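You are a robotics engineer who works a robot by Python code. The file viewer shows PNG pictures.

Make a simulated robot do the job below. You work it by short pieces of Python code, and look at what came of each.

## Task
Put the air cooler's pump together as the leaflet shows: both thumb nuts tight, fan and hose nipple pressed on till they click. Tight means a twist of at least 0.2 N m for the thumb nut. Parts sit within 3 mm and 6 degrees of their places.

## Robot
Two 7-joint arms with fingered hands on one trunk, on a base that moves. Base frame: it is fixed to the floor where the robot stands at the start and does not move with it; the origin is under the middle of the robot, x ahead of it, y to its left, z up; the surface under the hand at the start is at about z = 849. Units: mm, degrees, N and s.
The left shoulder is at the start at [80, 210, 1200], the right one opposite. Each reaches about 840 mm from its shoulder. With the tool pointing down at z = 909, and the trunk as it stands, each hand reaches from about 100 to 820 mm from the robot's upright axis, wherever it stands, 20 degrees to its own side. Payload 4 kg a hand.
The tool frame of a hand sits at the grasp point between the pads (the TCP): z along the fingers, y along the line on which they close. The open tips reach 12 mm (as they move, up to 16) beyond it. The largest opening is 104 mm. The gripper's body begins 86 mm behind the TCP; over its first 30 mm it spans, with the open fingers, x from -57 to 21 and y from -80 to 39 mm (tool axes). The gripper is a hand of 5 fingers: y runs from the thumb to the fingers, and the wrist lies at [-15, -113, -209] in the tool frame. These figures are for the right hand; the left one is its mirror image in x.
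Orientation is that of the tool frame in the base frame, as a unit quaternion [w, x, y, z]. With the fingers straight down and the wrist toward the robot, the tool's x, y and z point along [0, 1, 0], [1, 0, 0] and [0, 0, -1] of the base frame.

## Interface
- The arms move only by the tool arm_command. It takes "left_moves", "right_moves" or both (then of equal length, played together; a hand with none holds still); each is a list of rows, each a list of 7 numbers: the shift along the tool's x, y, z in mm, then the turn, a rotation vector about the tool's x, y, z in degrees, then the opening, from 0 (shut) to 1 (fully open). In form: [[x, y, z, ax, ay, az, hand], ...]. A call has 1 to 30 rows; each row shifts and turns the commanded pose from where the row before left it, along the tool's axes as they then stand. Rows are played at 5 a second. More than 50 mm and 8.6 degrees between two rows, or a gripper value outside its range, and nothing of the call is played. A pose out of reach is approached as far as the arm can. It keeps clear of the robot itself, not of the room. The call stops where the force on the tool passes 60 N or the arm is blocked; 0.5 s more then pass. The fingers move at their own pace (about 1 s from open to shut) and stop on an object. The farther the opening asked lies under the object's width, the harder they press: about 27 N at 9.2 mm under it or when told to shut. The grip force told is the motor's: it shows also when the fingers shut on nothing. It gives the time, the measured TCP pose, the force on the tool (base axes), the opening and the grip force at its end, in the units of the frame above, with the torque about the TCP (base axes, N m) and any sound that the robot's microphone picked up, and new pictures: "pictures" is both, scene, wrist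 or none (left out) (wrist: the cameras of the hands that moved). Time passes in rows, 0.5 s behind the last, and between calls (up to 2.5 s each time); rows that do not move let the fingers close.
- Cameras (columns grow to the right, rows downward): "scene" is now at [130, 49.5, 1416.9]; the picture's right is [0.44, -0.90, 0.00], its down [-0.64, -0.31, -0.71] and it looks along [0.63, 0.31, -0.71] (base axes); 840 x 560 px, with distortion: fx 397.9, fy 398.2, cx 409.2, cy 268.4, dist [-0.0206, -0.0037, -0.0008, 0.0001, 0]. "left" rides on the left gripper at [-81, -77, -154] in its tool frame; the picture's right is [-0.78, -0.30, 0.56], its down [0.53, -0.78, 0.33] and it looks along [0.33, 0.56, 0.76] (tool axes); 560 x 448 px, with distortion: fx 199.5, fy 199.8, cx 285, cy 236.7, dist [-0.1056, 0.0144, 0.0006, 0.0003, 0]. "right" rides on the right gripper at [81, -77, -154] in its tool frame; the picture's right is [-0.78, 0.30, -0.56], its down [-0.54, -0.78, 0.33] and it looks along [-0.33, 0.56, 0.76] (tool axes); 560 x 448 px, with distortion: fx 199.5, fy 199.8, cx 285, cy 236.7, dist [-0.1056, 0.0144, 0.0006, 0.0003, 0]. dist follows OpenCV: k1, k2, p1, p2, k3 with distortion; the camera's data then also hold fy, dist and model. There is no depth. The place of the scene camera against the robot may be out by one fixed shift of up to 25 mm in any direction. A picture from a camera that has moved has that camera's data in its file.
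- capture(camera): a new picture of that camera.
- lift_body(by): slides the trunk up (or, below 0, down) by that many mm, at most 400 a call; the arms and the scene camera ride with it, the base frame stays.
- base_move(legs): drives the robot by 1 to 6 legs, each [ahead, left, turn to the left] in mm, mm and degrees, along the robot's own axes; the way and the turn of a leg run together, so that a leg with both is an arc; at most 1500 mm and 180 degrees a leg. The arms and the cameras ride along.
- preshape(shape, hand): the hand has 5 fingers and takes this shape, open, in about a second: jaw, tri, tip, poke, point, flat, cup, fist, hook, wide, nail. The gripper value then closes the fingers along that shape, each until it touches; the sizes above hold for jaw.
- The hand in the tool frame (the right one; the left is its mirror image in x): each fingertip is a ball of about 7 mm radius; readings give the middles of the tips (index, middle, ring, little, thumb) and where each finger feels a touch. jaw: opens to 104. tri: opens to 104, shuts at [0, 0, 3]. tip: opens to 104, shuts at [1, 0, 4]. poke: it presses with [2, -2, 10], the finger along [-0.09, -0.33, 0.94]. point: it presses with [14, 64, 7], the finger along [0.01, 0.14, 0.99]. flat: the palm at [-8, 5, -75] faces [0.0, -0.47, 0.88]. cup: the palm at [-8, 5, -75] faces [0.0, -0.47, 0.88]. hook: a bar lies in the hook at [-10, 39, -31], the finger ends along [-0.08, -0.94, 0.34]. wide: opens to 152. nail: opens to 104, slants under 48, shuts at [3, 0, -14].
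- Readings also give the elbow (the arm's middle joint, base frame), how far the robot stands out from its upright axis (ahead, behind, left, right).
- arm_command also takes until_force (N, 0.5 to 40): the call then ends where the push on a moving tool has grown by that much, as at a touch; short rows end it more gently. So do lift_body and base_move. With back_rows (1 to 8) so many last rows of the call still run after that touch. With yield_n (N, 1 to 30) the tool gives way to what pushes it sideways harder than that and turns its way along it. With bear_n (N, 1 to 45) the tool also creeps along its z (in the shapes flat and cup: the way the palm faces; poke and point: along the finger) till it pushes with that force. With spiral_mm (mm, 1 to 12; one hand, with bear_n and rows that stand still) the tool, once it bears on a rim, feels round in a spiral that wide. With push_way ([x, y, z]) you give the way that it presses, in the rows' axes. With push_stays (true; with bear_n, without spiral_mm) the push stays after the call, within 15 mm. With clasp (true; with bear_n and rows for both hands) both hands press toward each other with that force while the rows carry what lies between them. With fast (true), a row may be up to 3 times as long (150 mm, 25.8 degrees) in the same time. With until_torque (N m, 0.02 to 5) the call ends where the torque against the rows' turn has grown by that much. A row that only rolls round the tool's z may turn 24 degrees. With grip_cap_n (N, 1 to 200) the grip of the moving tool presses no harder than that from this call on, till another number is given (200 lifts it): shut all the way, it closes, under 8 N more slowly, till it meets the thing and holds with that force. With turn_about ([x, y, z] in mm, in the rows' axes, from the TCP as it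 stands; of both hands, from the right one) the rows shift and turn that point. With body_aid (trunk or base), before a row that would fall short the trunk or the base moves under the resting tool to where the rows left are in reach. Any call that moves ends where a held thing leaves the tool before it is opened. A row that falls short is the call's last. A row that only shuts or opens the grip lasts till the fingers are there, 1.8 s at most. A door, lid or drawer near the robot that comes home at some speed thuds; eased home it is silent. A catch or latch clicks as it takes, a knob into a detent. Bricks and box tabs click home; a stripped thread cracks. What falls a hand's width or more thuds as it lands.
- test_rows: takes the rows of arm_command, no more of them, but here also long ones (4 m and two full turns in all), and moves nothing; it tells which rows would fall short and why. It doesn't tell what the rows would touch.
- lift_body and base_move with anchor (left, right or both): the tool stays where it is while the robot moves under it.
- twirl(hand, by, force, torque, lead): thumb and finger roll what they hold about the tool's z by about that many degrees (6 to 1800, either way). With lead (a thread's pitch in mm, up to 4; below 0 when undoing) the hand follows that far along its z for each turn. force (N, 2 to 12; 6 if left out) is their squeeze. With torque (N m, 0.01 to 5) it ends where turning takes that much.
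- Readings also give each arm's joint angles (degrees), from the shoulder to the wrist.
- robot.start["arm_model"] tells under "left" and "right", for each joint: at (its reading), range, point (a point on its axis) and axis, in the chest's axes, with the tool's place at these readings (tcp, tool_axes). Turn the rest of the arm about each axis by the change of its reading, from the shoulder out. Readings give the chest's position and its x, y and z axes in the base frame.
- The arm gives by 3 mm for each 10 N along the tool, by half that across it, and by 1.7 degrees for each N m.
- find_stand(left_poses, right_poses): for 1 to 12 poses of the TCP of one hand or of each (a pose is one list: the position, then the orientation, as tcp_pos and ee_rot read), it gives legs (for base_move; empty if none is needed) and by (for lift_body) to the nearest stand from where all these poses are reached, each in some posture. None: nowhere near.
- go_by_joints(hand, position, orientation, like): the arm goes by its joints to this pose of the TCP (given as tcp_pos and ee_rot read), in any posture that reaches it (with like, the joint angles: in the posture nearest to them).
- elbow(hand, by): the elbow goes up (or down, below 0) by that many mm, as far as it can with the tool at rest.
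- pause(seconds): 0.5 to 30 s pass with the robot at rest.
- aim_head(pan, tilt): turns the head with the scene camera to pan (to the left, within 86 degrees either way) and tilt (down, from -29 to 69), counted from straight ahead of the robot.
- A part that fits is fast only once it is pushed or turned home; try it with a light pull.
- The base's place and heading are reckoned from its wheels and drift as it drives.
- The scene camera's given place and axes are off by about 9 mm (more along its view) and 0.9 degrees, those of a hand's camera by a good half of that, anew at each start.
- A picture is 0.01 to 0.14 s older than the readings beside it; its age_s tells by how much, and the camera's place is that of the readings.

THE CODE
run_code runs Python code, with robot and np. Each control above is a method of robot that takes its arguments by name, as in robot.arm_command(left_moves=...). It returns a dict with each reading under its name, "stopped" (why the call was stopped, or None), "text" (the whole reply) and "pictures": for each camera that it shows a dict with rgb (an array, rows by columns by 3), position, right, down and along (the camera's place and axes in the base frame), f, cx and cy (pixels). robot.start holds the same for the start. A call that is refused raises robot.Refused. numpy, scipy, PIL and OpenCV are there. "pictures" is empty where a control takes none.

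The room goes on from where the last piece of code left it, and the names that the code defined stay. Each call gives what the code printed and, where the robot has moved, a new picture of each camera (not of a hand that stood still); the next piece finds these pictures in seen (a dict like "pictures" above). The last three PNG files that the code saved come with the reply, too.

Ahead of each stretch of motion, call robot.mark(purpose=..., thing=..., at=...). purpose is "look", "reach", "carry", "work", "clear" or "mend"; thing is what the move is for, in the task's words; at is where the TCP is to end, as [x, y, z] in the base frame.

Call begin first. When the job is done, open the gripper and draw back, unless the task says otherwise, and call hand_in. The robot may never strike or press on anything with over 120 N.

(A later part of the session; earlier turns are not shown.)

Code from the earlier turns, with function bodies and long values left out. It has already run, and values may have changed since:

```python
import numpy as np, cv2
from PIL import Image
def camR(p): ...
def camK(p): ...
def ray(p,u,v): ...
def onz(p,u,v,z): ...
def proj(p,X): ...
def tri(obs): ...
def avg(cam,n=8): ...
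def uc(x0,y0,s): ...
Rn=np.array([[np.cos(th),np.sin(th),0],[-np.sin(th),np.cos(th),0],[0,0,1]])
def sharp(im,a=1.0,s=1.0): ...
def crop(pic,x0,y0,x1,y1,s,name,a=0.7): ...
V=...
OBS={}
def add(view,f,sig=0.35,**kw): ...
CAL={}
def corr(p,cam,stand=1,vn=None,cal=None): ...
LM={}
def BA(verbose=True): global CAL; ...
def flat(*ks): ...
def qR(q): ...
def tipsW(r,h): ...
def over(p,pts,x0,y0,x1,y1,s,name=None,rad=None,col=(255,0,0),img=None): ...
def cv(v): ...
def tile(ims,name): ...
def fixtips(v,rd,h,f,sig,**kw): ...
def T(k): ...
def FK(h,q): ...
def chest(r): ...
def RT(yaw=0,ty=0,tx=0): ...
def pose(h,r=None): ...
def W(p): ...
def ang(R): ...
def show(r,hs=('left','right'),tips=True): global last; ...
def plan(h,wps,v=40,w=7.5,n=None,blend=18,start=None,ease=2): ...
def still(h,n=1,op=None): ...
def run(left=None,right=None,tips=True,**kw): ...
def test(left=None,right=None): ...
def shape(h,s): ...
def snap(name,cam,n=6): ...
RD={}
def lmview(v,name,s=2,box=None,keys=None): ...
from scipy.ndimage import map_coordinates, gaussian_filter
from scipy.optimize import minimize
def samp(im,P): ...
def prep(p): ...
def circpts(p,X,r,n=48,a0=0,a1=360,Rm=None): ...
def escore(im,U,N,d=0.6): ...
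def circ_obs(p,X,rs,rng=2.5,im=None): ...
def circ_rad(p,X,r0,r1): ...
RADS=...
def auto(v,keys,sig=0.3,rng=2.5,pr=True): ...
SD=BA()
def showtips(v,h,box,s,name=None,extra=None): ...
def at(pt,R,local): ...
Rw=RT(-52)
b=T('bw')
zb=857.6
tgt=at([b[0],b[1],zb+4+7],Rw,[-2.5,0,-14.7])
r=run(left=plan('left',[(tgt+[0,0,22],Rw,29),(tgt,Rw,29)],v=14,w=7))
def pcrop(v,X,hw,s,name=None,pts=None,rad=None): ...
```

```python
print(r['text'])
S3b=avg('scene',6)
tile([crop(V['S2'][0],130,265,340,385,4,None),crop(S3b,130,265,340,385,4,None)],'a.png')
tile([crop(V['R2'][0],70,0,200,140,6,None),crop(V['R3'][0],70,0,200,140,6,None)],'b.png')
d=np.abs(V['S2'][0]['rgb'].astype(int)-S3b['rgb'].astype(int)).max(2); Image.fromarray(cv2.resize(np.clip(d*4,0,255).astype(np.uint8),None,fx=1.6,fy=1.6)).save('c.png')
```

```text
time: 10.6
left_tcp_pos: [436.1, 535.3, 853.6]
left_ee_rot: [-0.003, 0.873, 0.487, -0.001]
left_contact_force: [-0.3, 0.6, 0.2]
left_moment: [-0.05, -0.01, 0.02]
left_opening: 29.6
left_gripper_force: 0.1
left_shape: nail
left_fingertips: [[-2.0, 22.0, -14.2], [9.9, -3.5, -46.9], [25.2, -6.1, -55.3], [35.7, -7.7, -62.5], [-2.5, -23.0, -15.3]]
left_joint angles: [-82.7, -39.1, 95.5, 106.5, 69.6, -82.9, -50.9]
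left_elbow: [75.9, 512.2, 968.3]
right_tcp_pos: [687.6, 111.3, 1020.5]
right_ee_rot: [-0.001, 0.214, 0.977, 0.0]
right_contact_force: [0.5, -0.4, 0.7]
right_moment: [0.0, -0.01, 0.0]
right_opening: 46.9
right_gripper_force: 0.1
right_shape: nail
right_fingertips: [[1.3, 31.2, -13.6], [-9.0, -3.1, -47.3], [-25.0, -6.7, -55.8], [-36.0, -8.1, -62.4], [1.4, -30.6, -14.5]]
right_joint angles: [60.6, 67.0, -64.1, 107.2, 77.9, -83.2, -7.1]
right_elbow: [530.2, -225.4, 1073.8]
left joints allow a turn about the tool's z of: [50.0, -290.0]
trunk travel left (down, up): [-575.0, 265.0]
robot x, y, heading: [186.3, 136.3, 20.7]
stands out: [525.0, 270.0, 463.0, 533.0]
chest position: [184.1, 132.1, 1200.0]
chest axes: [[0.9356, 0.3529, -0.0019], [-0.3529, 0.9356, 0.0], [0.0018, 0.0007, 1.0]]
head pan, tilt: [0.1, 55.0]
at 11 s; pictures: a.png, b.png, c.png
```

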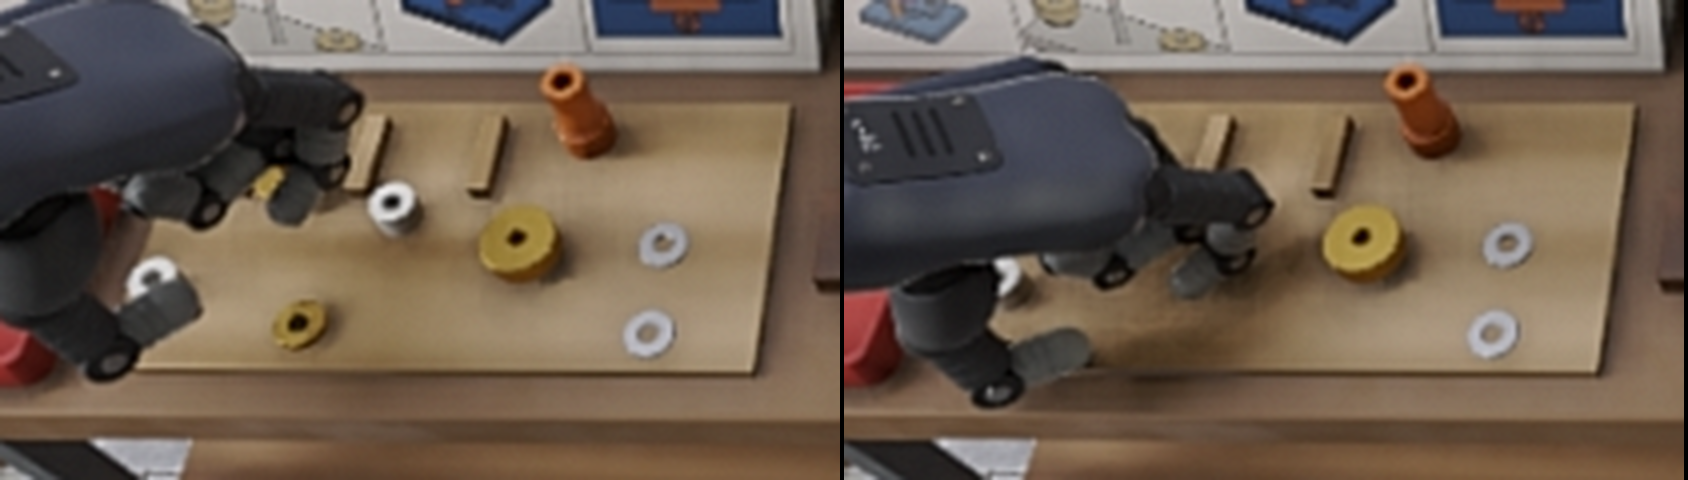

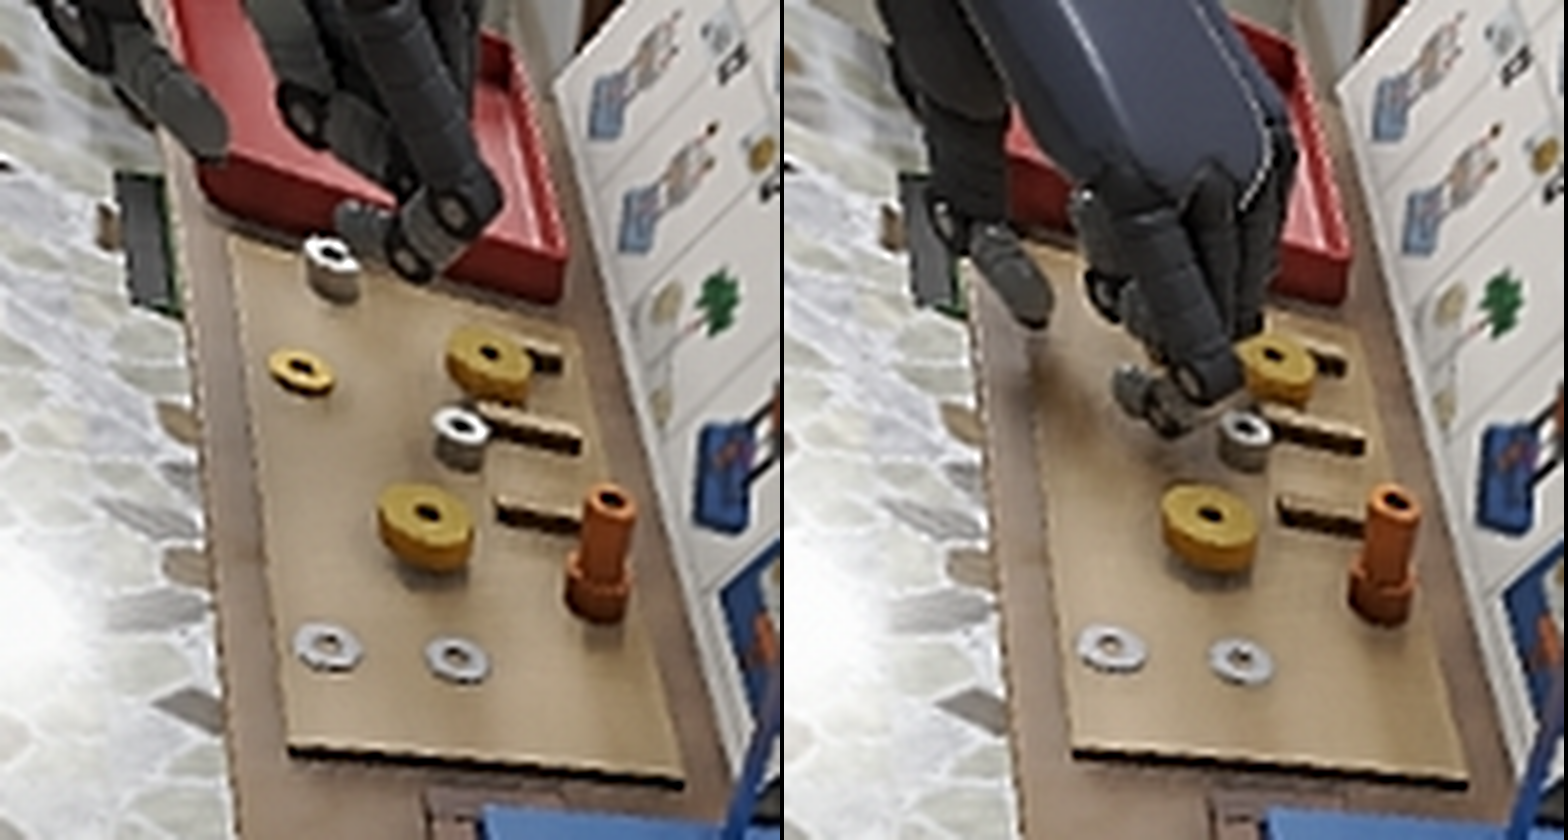

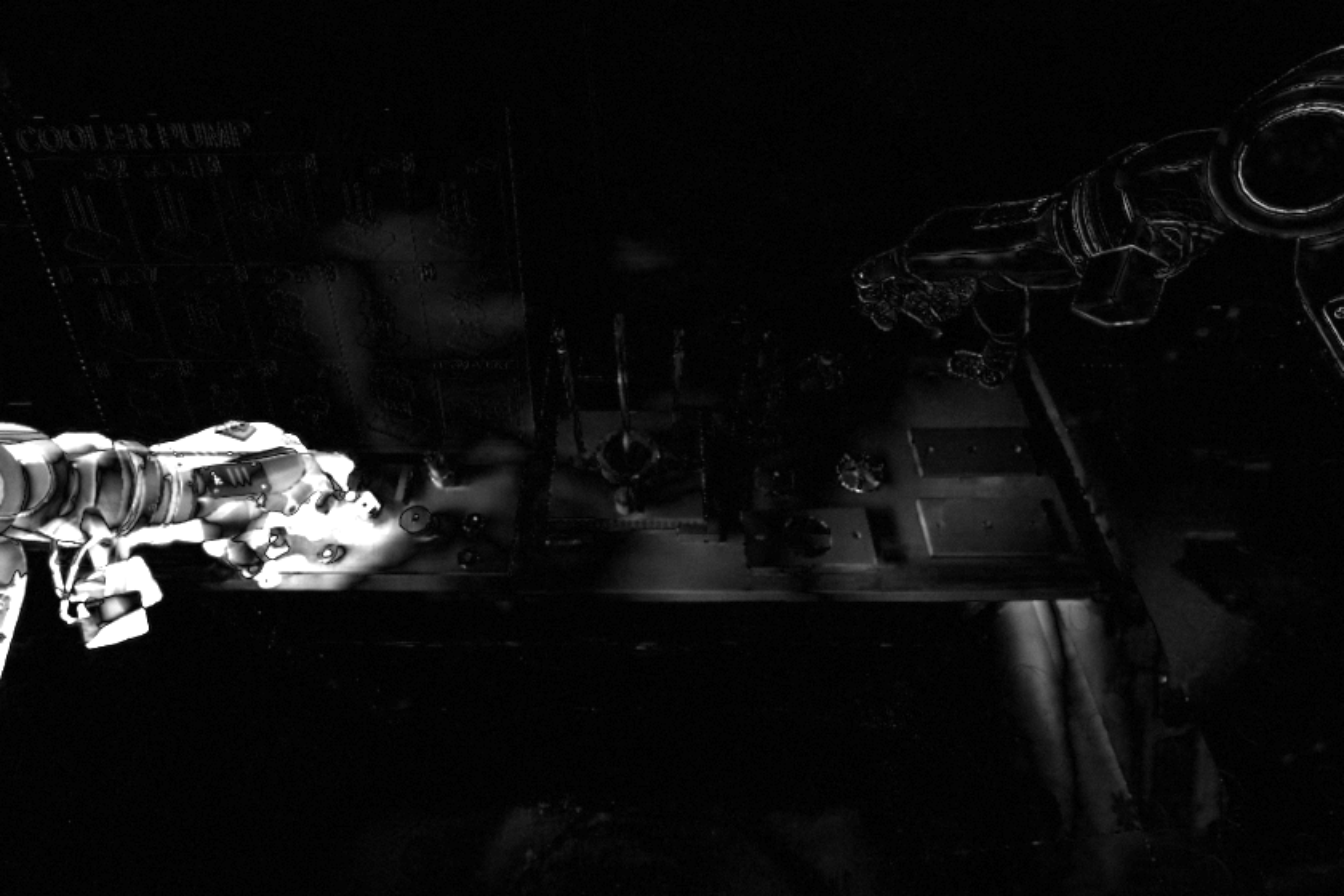

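```python
L3b=avg('left',12)
lmview('L3','a.png',5,(170,120,430,380),keys=['nut1','sp1','sp2','bw','nut2','nip'])
Image.fromarray(cv2.resize(sharp(L3b['rgb']),None,fx=2.6,fy=2.6,interpolation=cv2.INTER_CUBIC)).save('b.png')
d=np.abs(V['R2'][0]['rgb'].astype(int)-V['R3'][0]['rgb'].astype(int)).max(2); Image.fromarray(cv2.resize(np.clip(d*4,0,255).astype(np.uint8),None,fx=2,fy=2)).save('c.png')
print(robot.capture(camera='left')['text'])
```

```text
taken
at 11 s; pictures: a.png, b.png, c.png
```

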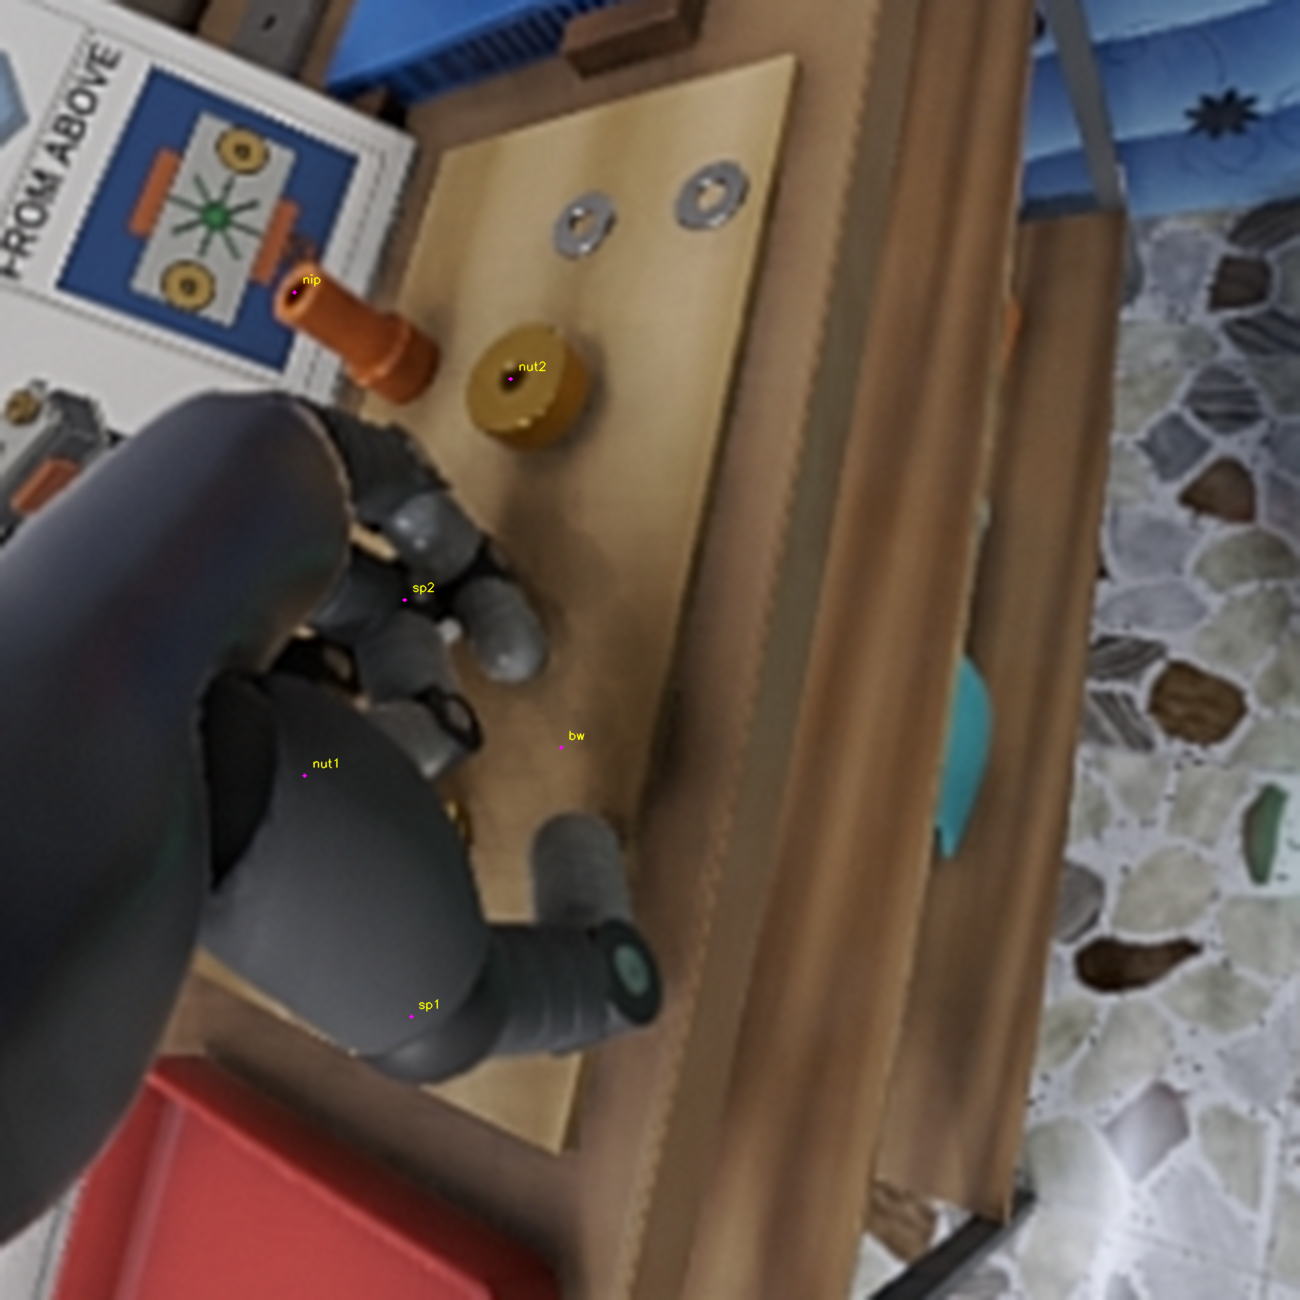

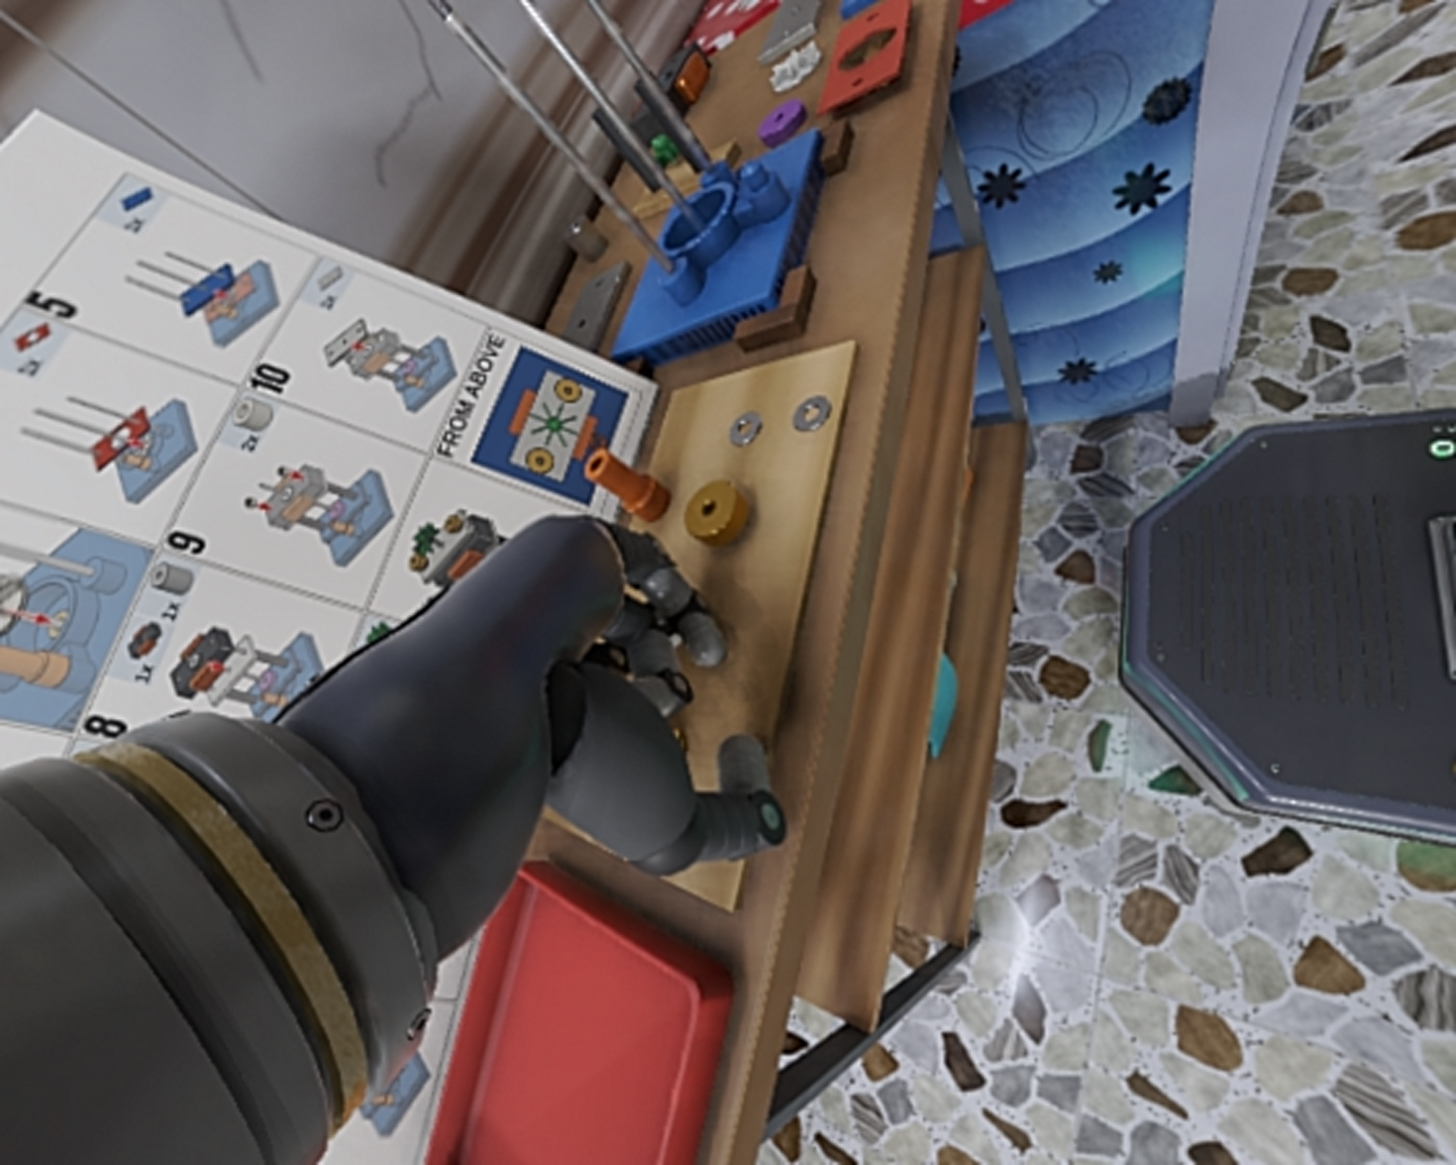

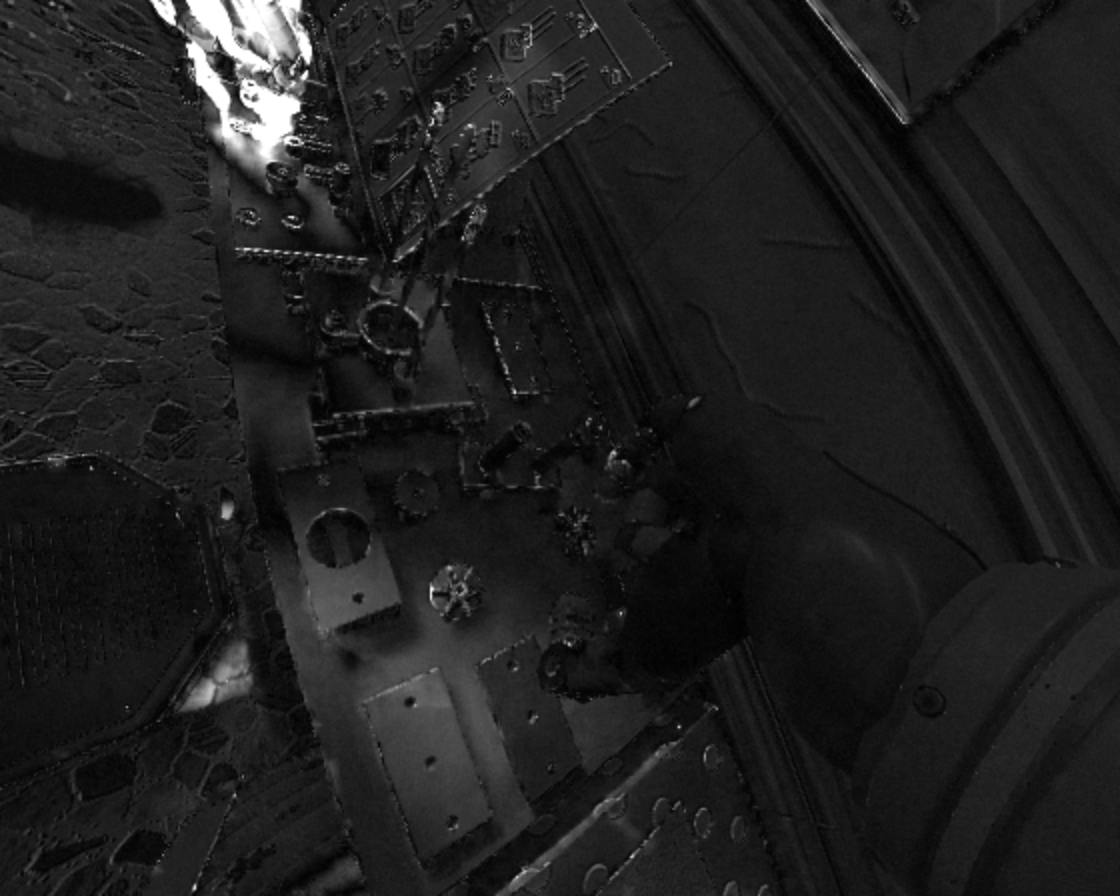

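```python
p=cv('L3'); p['rgb']=L3b['rgb']
for u,v in [(259.5,279.5),(262,281.5),(263.5,285),(263.7,288)]: print(Rn@onz(p,u,v,860))
_=crop(p,245,265,285,305,20,'a.png',0)
for k in ('bw','nut1','sp1','sp2'): print(k,T(k))
```

```text
[619.88 360.15 860.  ]
[615.98 361.43 860.  ]
[612.95 364.31 860.  ]
[611.75 367.02 860.  ]
bw [594.04 345.84 862.41]
nut1 [650.73 362.79 872.02]
sp1 [606.88 398.89 869.88]
sp2 [637.92 322.29 869.84]
at 11 s; pictures: a.png
```

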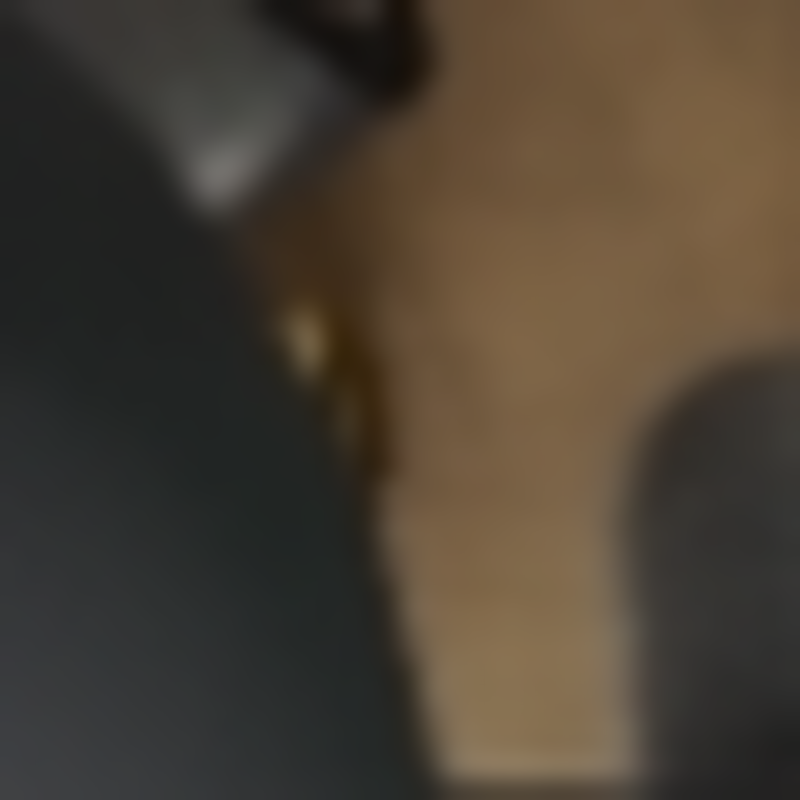

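```python
Rw=RT(48); p0,R0_=pose('left')
tgt=at([620.5,369,zb+30+7],Rw,[-2.5,0,-14.7])
rows=plan('left',[(p0+[0,0,26],RT(-44),29),(tgt,Rw,29)],v=14,w=8,blend=6); test(rows)
robot.mark(purpose="mend",thing="brass washer (it had shifted on the board)",at=W(tgt))
r=run(left=rows); print('err',pose('left')[0]-tgt)
snap('L4','left'); snap('S4','scene'); snap('R4','right')
X=Rn.T@np.array([620.5,369,862])
tile([pcrop('L4',X,45,8),pcrop('S4',X,45,8)],'a.png'); pcrop('R4',X,40,8,'b.png');
```

```text
16 rows: every row is in reach
left fingertips at the last pose, as now bent (base frame): [[460.0, 582.0, 894.0], [440.0, 562.0, 927.0], [424.0, 565.0, 935.0], [414.0, 568.0, 942.0], [444.0, 540.0, 895.0]]
t=14.2 stopped=None
left T [618.2  368.75 880.  ] yaw,ty,tx [48.23 -0.13  0.09] F [0.29 0.21 0.3 ] M [ 0.01 -0.    0.02] open 29.6 grip 0.1 nail
  tips [[-2.0, 22.0, -14.2], [9.9, -3.5, -46.9], [25.2, -6.1, -55.3], [35.7, -7.7, -62.5], [-2.5, -23.0, -15.3]] q [-102.3, -17.4, 99.6, 121.4, -12.1, -100.8, 49.2] elb [296.7  358.64 912.8 ]
  >> left joints allow a turn about the tool's z of: [140.0, 0.0]
err [-0.45 -1.93  0.1 ]
L4 crop 250 228 8
S4 crop 148 283 8
R4 crop 94 17 8
at 14 s; pictures: scene, left, a.png, b.png
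```

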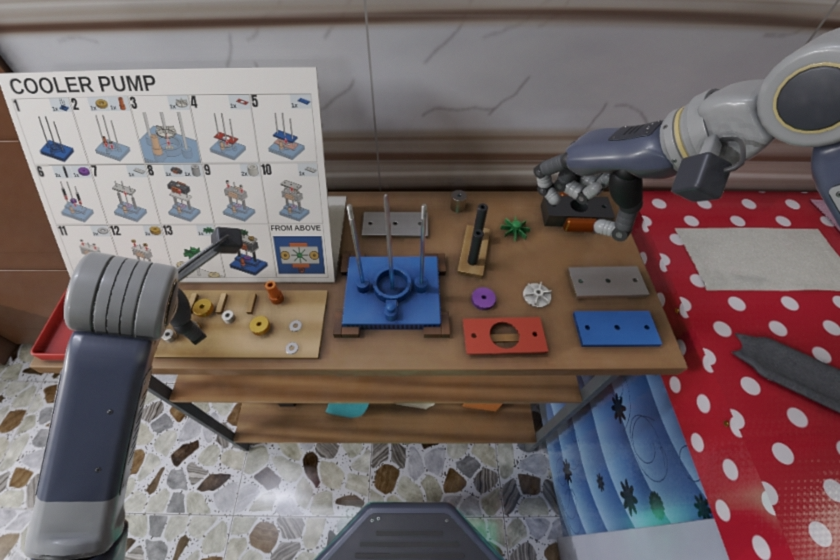

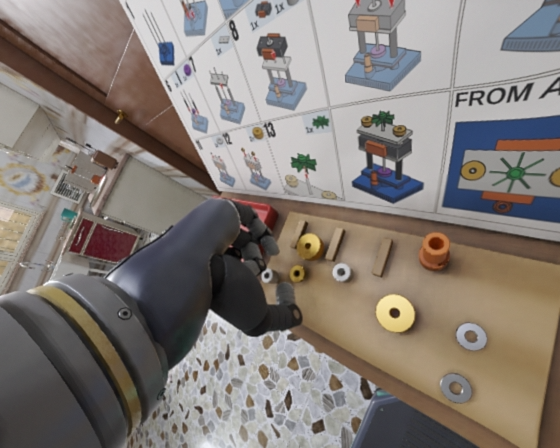

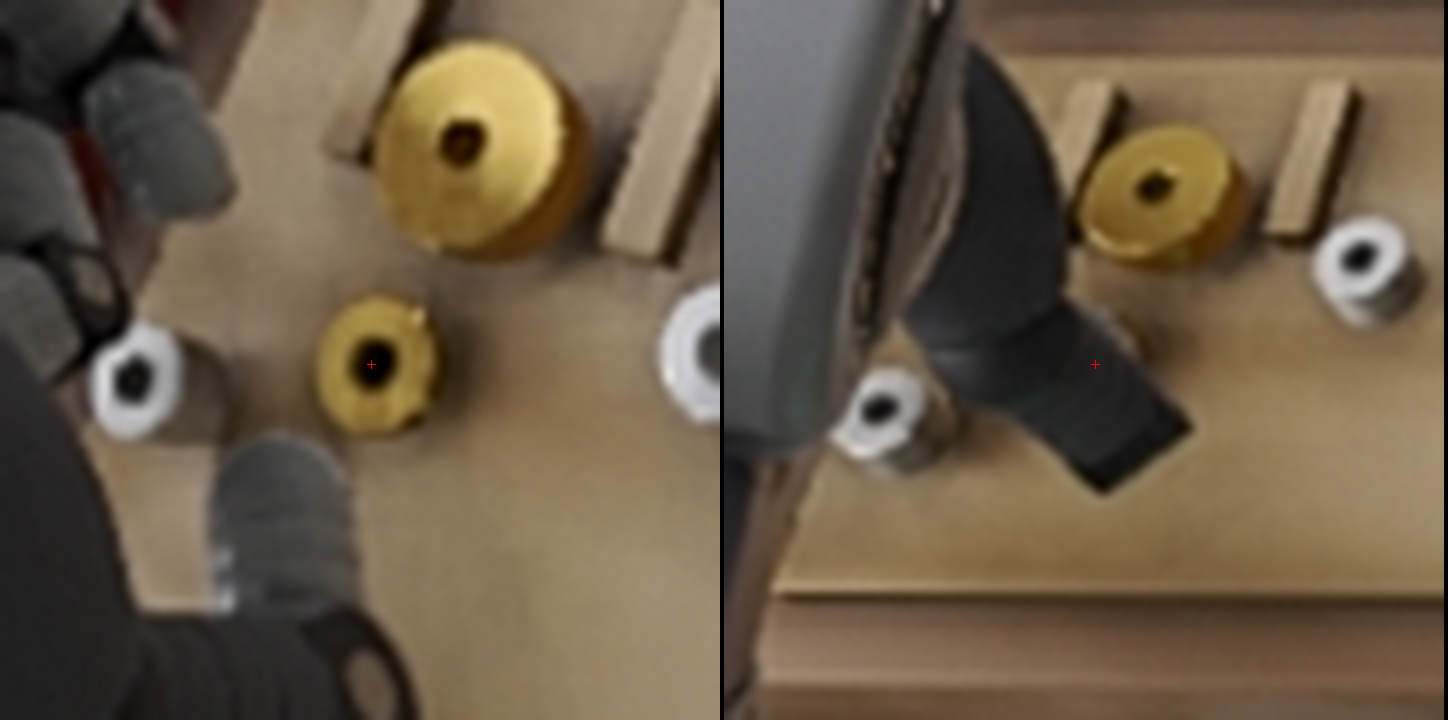

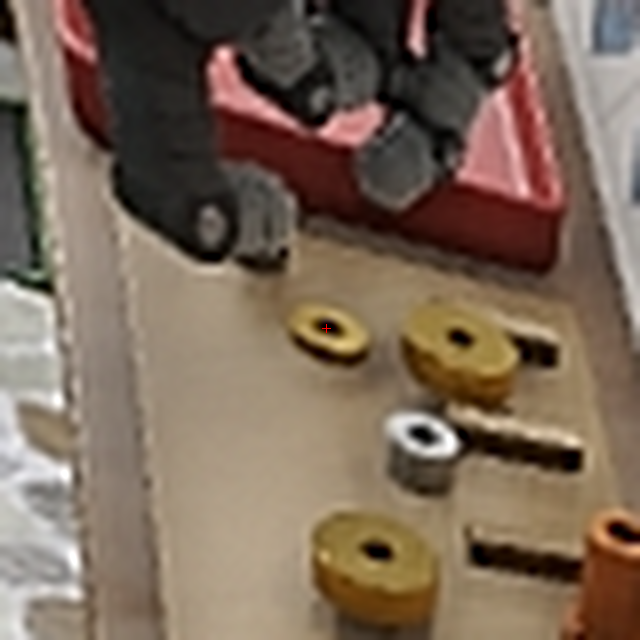

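```python
LM['bw2']=Rn.T@np.array([620.5,369,862]); RADS['bw2']=[3.5,8.8]
auto('L4',['bw2','nut1','nut2','sp1','sp2','w1','w2','nip'])
auto('R4',['bw2','nut1','nut2','sp2','w1','w2','nip','red1','red2','bl1','bl2','bl3','g1','g2','g3','purple'])
auto('L3',['nut2','w1','w2','nip'])
SD=BA()
for k in ['rodL','rodC','rodR','spig','bw2','nip','brdFR','w1','w2','nut1','sp1']: print(k,T(k),SD[k])
_=crop(V['L4'][0],170,0,560,225,3.6,'a.png',1.0); _=crop(V['L4'][0],340,220,540,410,6,'b.png',1.0)
```

```text
L4 bw2(0.4,-0.0|19) nut1(0.4,0.6|26) nut2(0.6,1.1|26) sp1(-0.0,1.0|27) sp2(0.3,1.0|26) w1(0.7,-0.3|14) w2(0.4,1.9|12) nip(0.2,1.5|20)
R4 bw2(0.4,-0.1|24) nut1(-0.2,-0.0|27) nut2(-0.1,-0.0|29) sp2(-0.1,-0.0|35) w1(-0.3,-0.3|19) w2(-0.1,-0.4|20) nip(-0.1,-0.2|33) red1(-0.0,0.1|23) red2(0.1,0.1|25) bl1(0.0,0.0|21) bl2(0.1,0.2|23) bl3(0.2,0.1|23) g1(-0.1,-0.1|27) g2(0.1,-0.0|24) g3(0.2,0.1|21) purple(-0.2,-0.1|29)
L3 nut2(0.6,0.0|18) w1(1.2,-0.3|9) w2(0.9,0.4|14) nip(0.3,0.1|22)
scene [ 6.67  1.91 25.7   0.93 -0.3   0.04] +- [3.16 4.75 5.83 0.11 0.11 0.09]
right [-1.39 -1.56  5.76  0.18 -0.08  0.15] +- [0.67 0.64 0.78 0.1  0.12 0.09]
left [-1.54  0.06 -4.43 -0.27  0.11  0.31] +- [0.59 0.61 0.67 0.11 0.11 0.1 ]
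shift [ 4.33  3.37 -7.1 ] +- [2.   3.2  7.31]
odo [-4.1  -1.79  0.04] +- [0.87 1.02 0.09]
S0 rms 0.37 [-0.17 -0.03  0.44  0.03 -0.02  0.02] [('bFL', np.float64(0.9))]
R0 rms 0.38 [ 0.05  0.03  0.21 -0.01 -0.03 -0.01] []
L0 rms 0.62 [ 0.09 -0.02  0.14  0.02 -0.05  0.01] [('rodR', np.float64(1.0)), ('imp', np.float64(1.5)), ('bBR', np.float64(1.0)), ('brdFR', np.float64(0.9)), ('lfTR', np.float64(1.8))]
S1a rms 0.34 [ 0.26  0.05 -0.17  0.07  0.05  0.02] [('bFL', np.float64(0.9)), ('spig', np.float64(1.2)), ('lfTR', np.float64(1.1))]
S1 rms 0.32 [-0.04 -0.02 -0.16 -0.03  0.   -0.02] [('lfTR', np.float64(1.1))]
R1 rms 0.33 [ 0.01  0.   -0.01  0.01  0.04  0.04] [('spig', np.float64(1.0))]
L1 rms 0.37 [ 0.01 -0.38 -0.17 -0.06  0.09 -0.05] []
L2 rms 0.20 [-0.26  0.33 -0.05  0.01  0.04  0.03] []
R2 rms 0.40 [ 0.03 -0.05 -0.1   0.01 -0.01 -0.01] [('bFL', np.float64(1.0))]
S2 rms 0.14 [-0.06  0.06 -0.09 -0.07 -0.02  0.  ] []
L3 rms 0.45 [ 0.27  0.04  0.07 -0.01 -0.04  0.06] []
L4 rms 0.48 [ 0.1   0.1   0.05  0.03 -0.01 -0.06] [('w1', np.float64(1.2))]
R4 rms 0.13 [-0.02  0.02 -0.14  0.   -0.   -0.02] []
rodL [ 683.58  129.09 1043.52] [0.61 0.52 0.73]
rodC [ 684.37   85.98 1059.16] [0.64 0.57 0.79]
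rodR [ 684.1    43.59 1043.58] [0.67 0.57 0.75]
spig [637.18  86.26 897.6 ] [0.68 0.62 1.22]
bw2 [621.21 368.95 862.27] [0.64 1.07 1.52]
nip [671.77 259.56 897.94] [0.44 0.4  0.78]
brdFR [580.23 184.98 857.73] [0.5  0.48 0.87]
w1 [626.7  224.3  860.34] [0.45 0.42 0.8 ]
w2 [591.87 223.41 860.46] [0.44 0.43 0.8 ]
nut1 [650.6  362.62 872.11] [0.46 0.54 0.85]
sp1 [606.58 398.7  870.09] [0.47 0.57 0.87]
at 14 s; pictures: a.png, b.png
```

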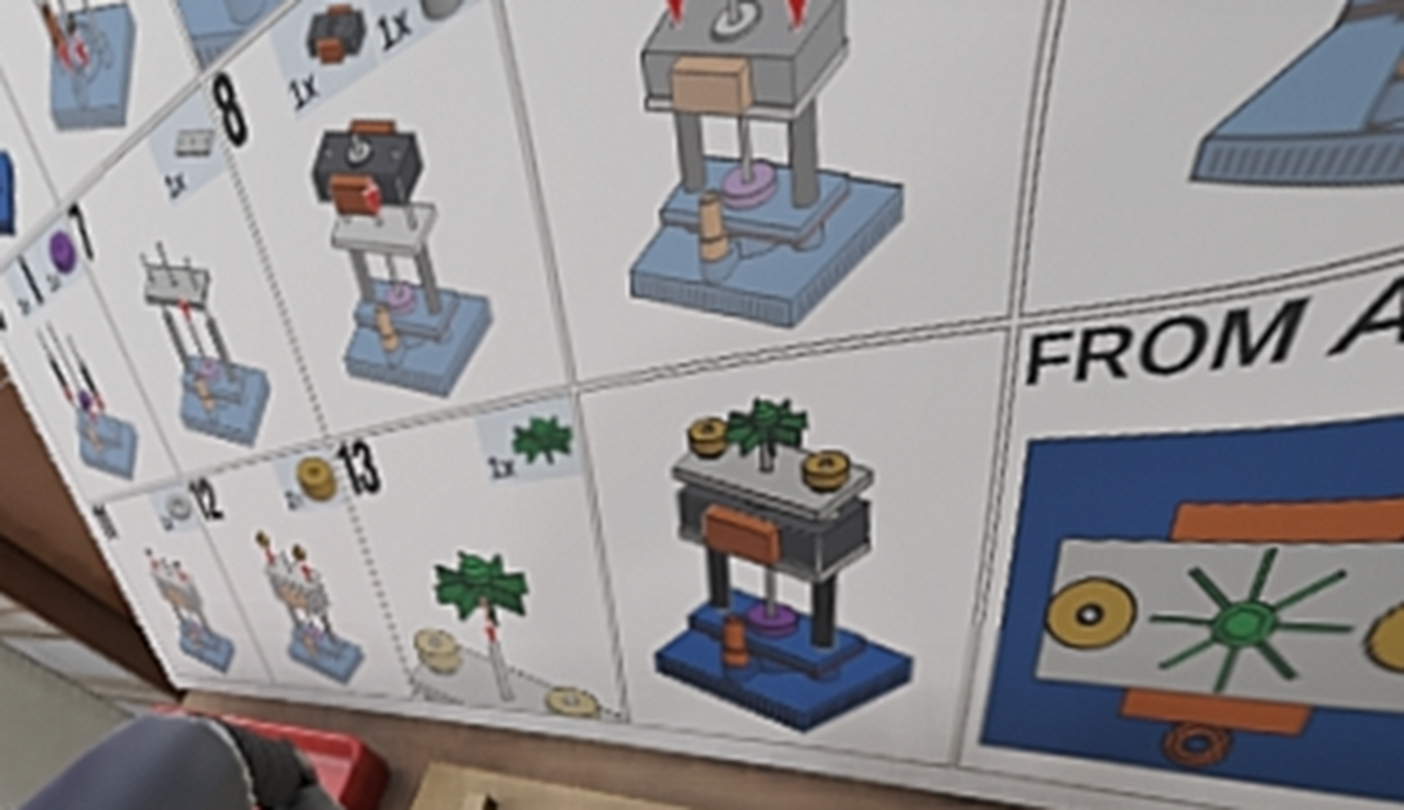

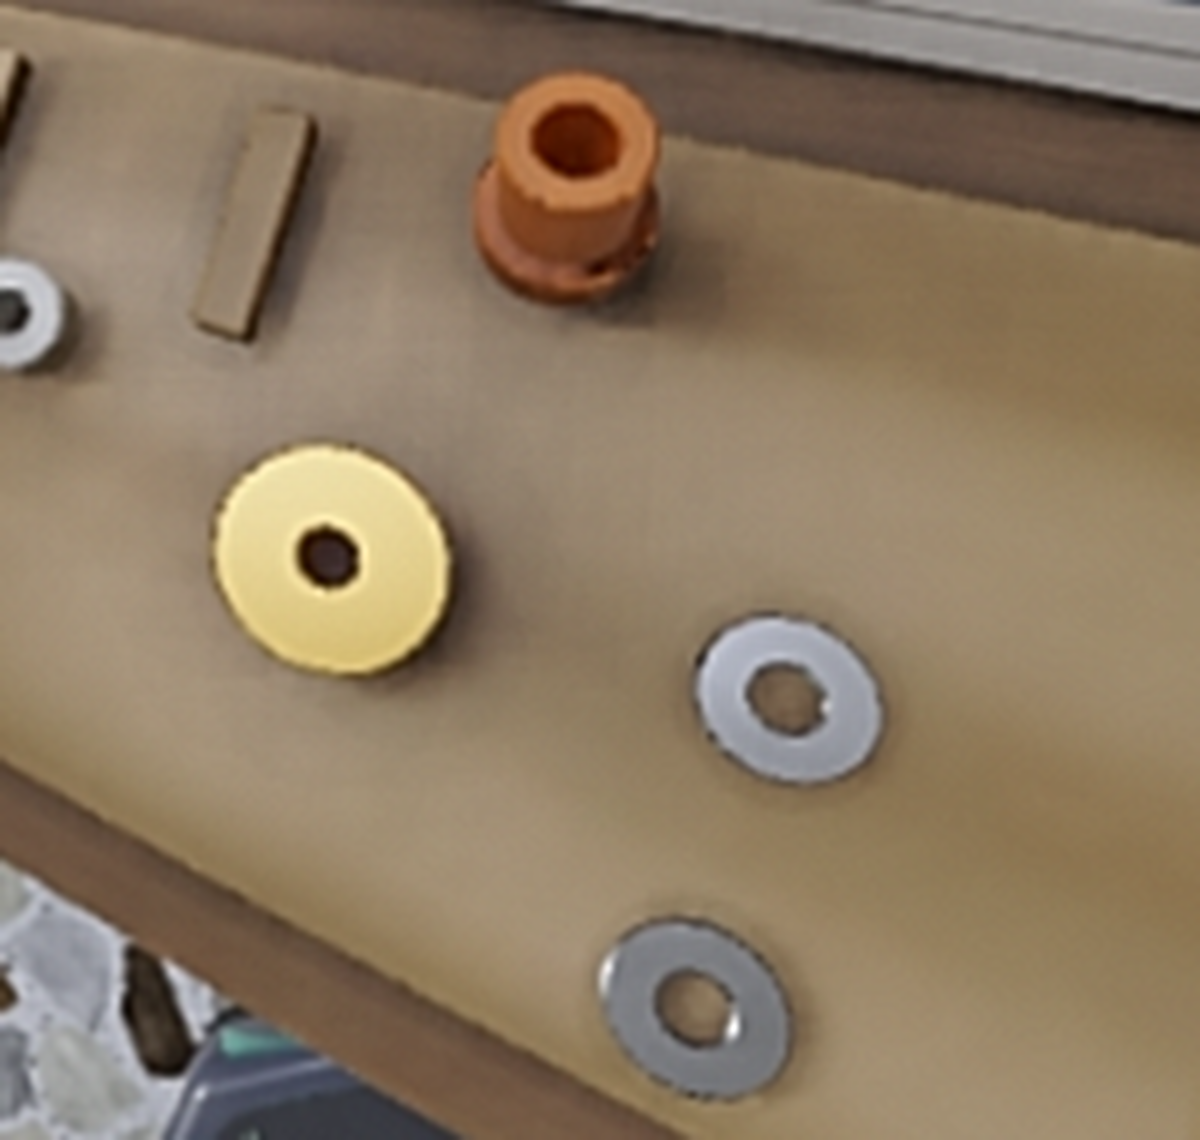

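```python
RADS.update(w1=[3.7,9],w2=[3.7,9])
b=T('bw2'); zb=857.7
tgt=at([b[0],b[1],zb+4+7],Rw,[-2.5,0,-14.7])
p0,_=pose('left')
rows=plan('left',[([tgt[0],tgt[1],p0[2]-10],Rw,29),(tgt,Rw,29)],v=9,blend=4); test(rows)
robot.mark(purpose="reach",thing="brass washer",at=W(tgt))
r=run(left=rows); print('err',pose('left')[0]-tgt)
snap('L5','left'); snap('R5','right')
tile([pcrop('L5',LM['bw2'],45,8),pcrop('R5',LM['bw2'],40,8)],'a.png')
```

```text
5 rows: every row is in reach
left fingertips at the last pose, as now bent (base frame): [[461.0, 584.0, 868.0], [441.0, 564.0, 901.0], [425.0, 567.0, 909.0], [414.0, 570.0, 916.0], [444.0, 542.0, 869.0]]
t=15.5 stopped=None
left T [619.26 370.17 854.1 ] yaw,ty,tx [48.1  -0.13  0.09] F [ 0.37 -0.14  0.1 ] M [0.   0.   0.03] open 29.6 grip 0.1 nail
  tips [[-2.0, 22.0, -14.2], [9.9, -3.5, -46.9], [25.2, -6.1, -55.3], [35.7, -7.7, -62.5], [-2.5, -23.0, -15.3]] q [-91.6, -12.0, 91.0, 118.4, -15.9, -93.9, 46.5] elb [277.82 331.74 904.8 ]
  >> left joints allow a turn about the tool's z of: [140.0, -10.0]
err [-0.1  -0.46  0.1 ]
L5 crop 237 224 8
R5 crop 94 17 8
at 16 s; pictures: scene, left, a.png
```

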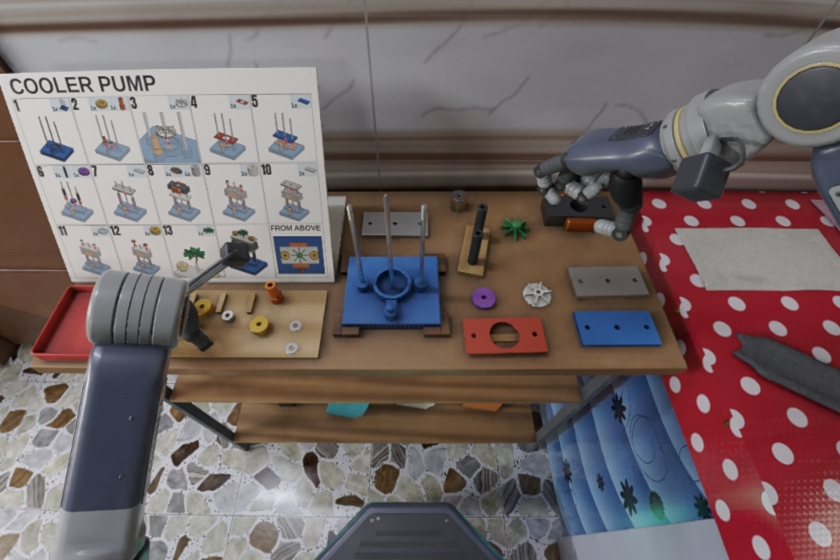

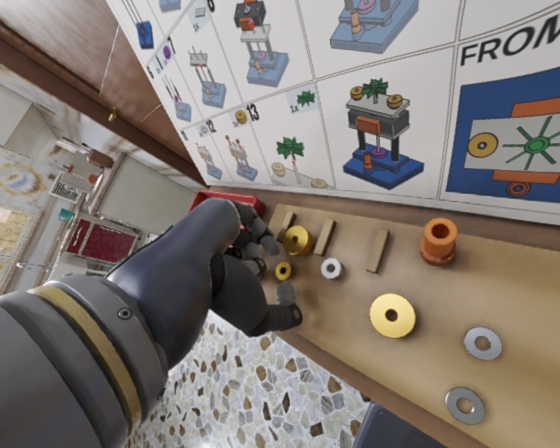

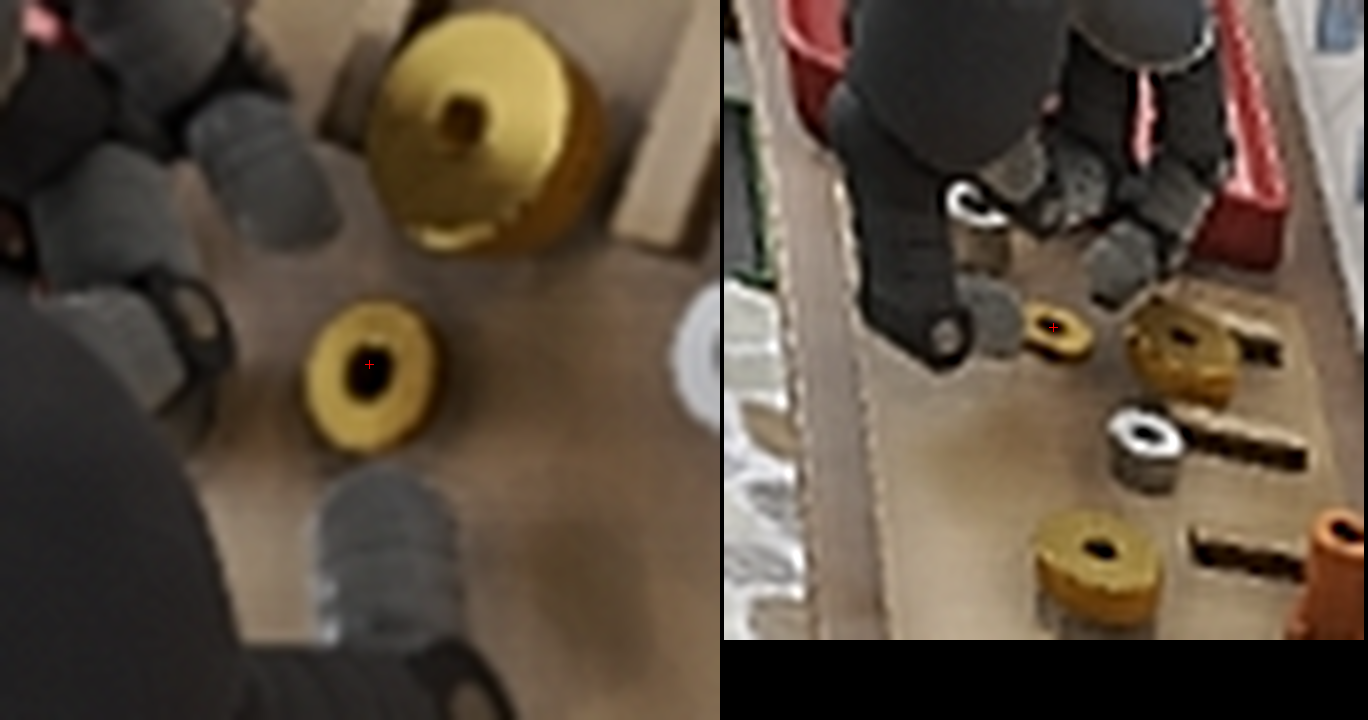

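```python
robot.mark(purpose="reach",thing="brass washer",at=W(tgt-[0,0,4]))
r=run(left=still('left',4),bear_n=3)
r=run(left=still('left',1,0),bear_n=3,grip_cap_n=5)
snap('L6','left')
tile([pcrop('L6',LM['bw2'],45,8)],'a.png')
```

```text
t=16.6 stopped=None
left T [621.08 371.62 850.2 ] yaw,ty,tx [48.23 -0.11 -0.02] F [-0.46  0.49 -0.1 ] M [ 0.01 -0.05  0.05] open 29.6 grip 0.0 nail
  tips [[-2.0, 22.0, -14.2], [9.9, -3.5, -46.9], [25.2, -6.1, -55.3], [35.7, -7.7, -62.5], [-2.5, -23.0, -15.3]] q [-89.3, -11.5, 89.0, 117.9, -16.3, -92.8, 46.4] elb [275.02 331.4  905.1 ]
  >> left_mean force: [-0.16, 0.11, 0.68]
  >> left_touch: [[-6.8, 28.9, -14.2], -, -, -, -]
  >> right_mean force: [-0.01, 0.13, 0.02]
  >> left joints allow a turn about the tool's z of: [140.0, -10.0]
t=18.6 stopped=None
left T [620.28 370.32 850.1 ] yaw,ty,tx [48.1  -0.23 -0.04] F [0.55 0.33 3.5 ] M [ 0.   -0.04  0.03] open 11.4 grip 4.8 nail
  tips [[-3.0, 12.4, -13.2], [9.1, -3.5, -54.9], [25.0, -7.0, -62.0], [35.5, -6.7, -67.8], [-2.7, -14.6, -15.3]] q [-88.3, -11.2, 88.1, 118.1, -16.5, -92.7, 46.3] elb [273.54 328.   906.2 ]
  >> left_touch: [[-1.0, 7.1, -7.8], -, -, -, [-2.9, -9.2, -8.6]]
  >> left joints allow a turn about the tool's z of: [140.0, -10.0]
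L6 crop 233 223 8
at 19 s; pictures: scene, left, a.png
```

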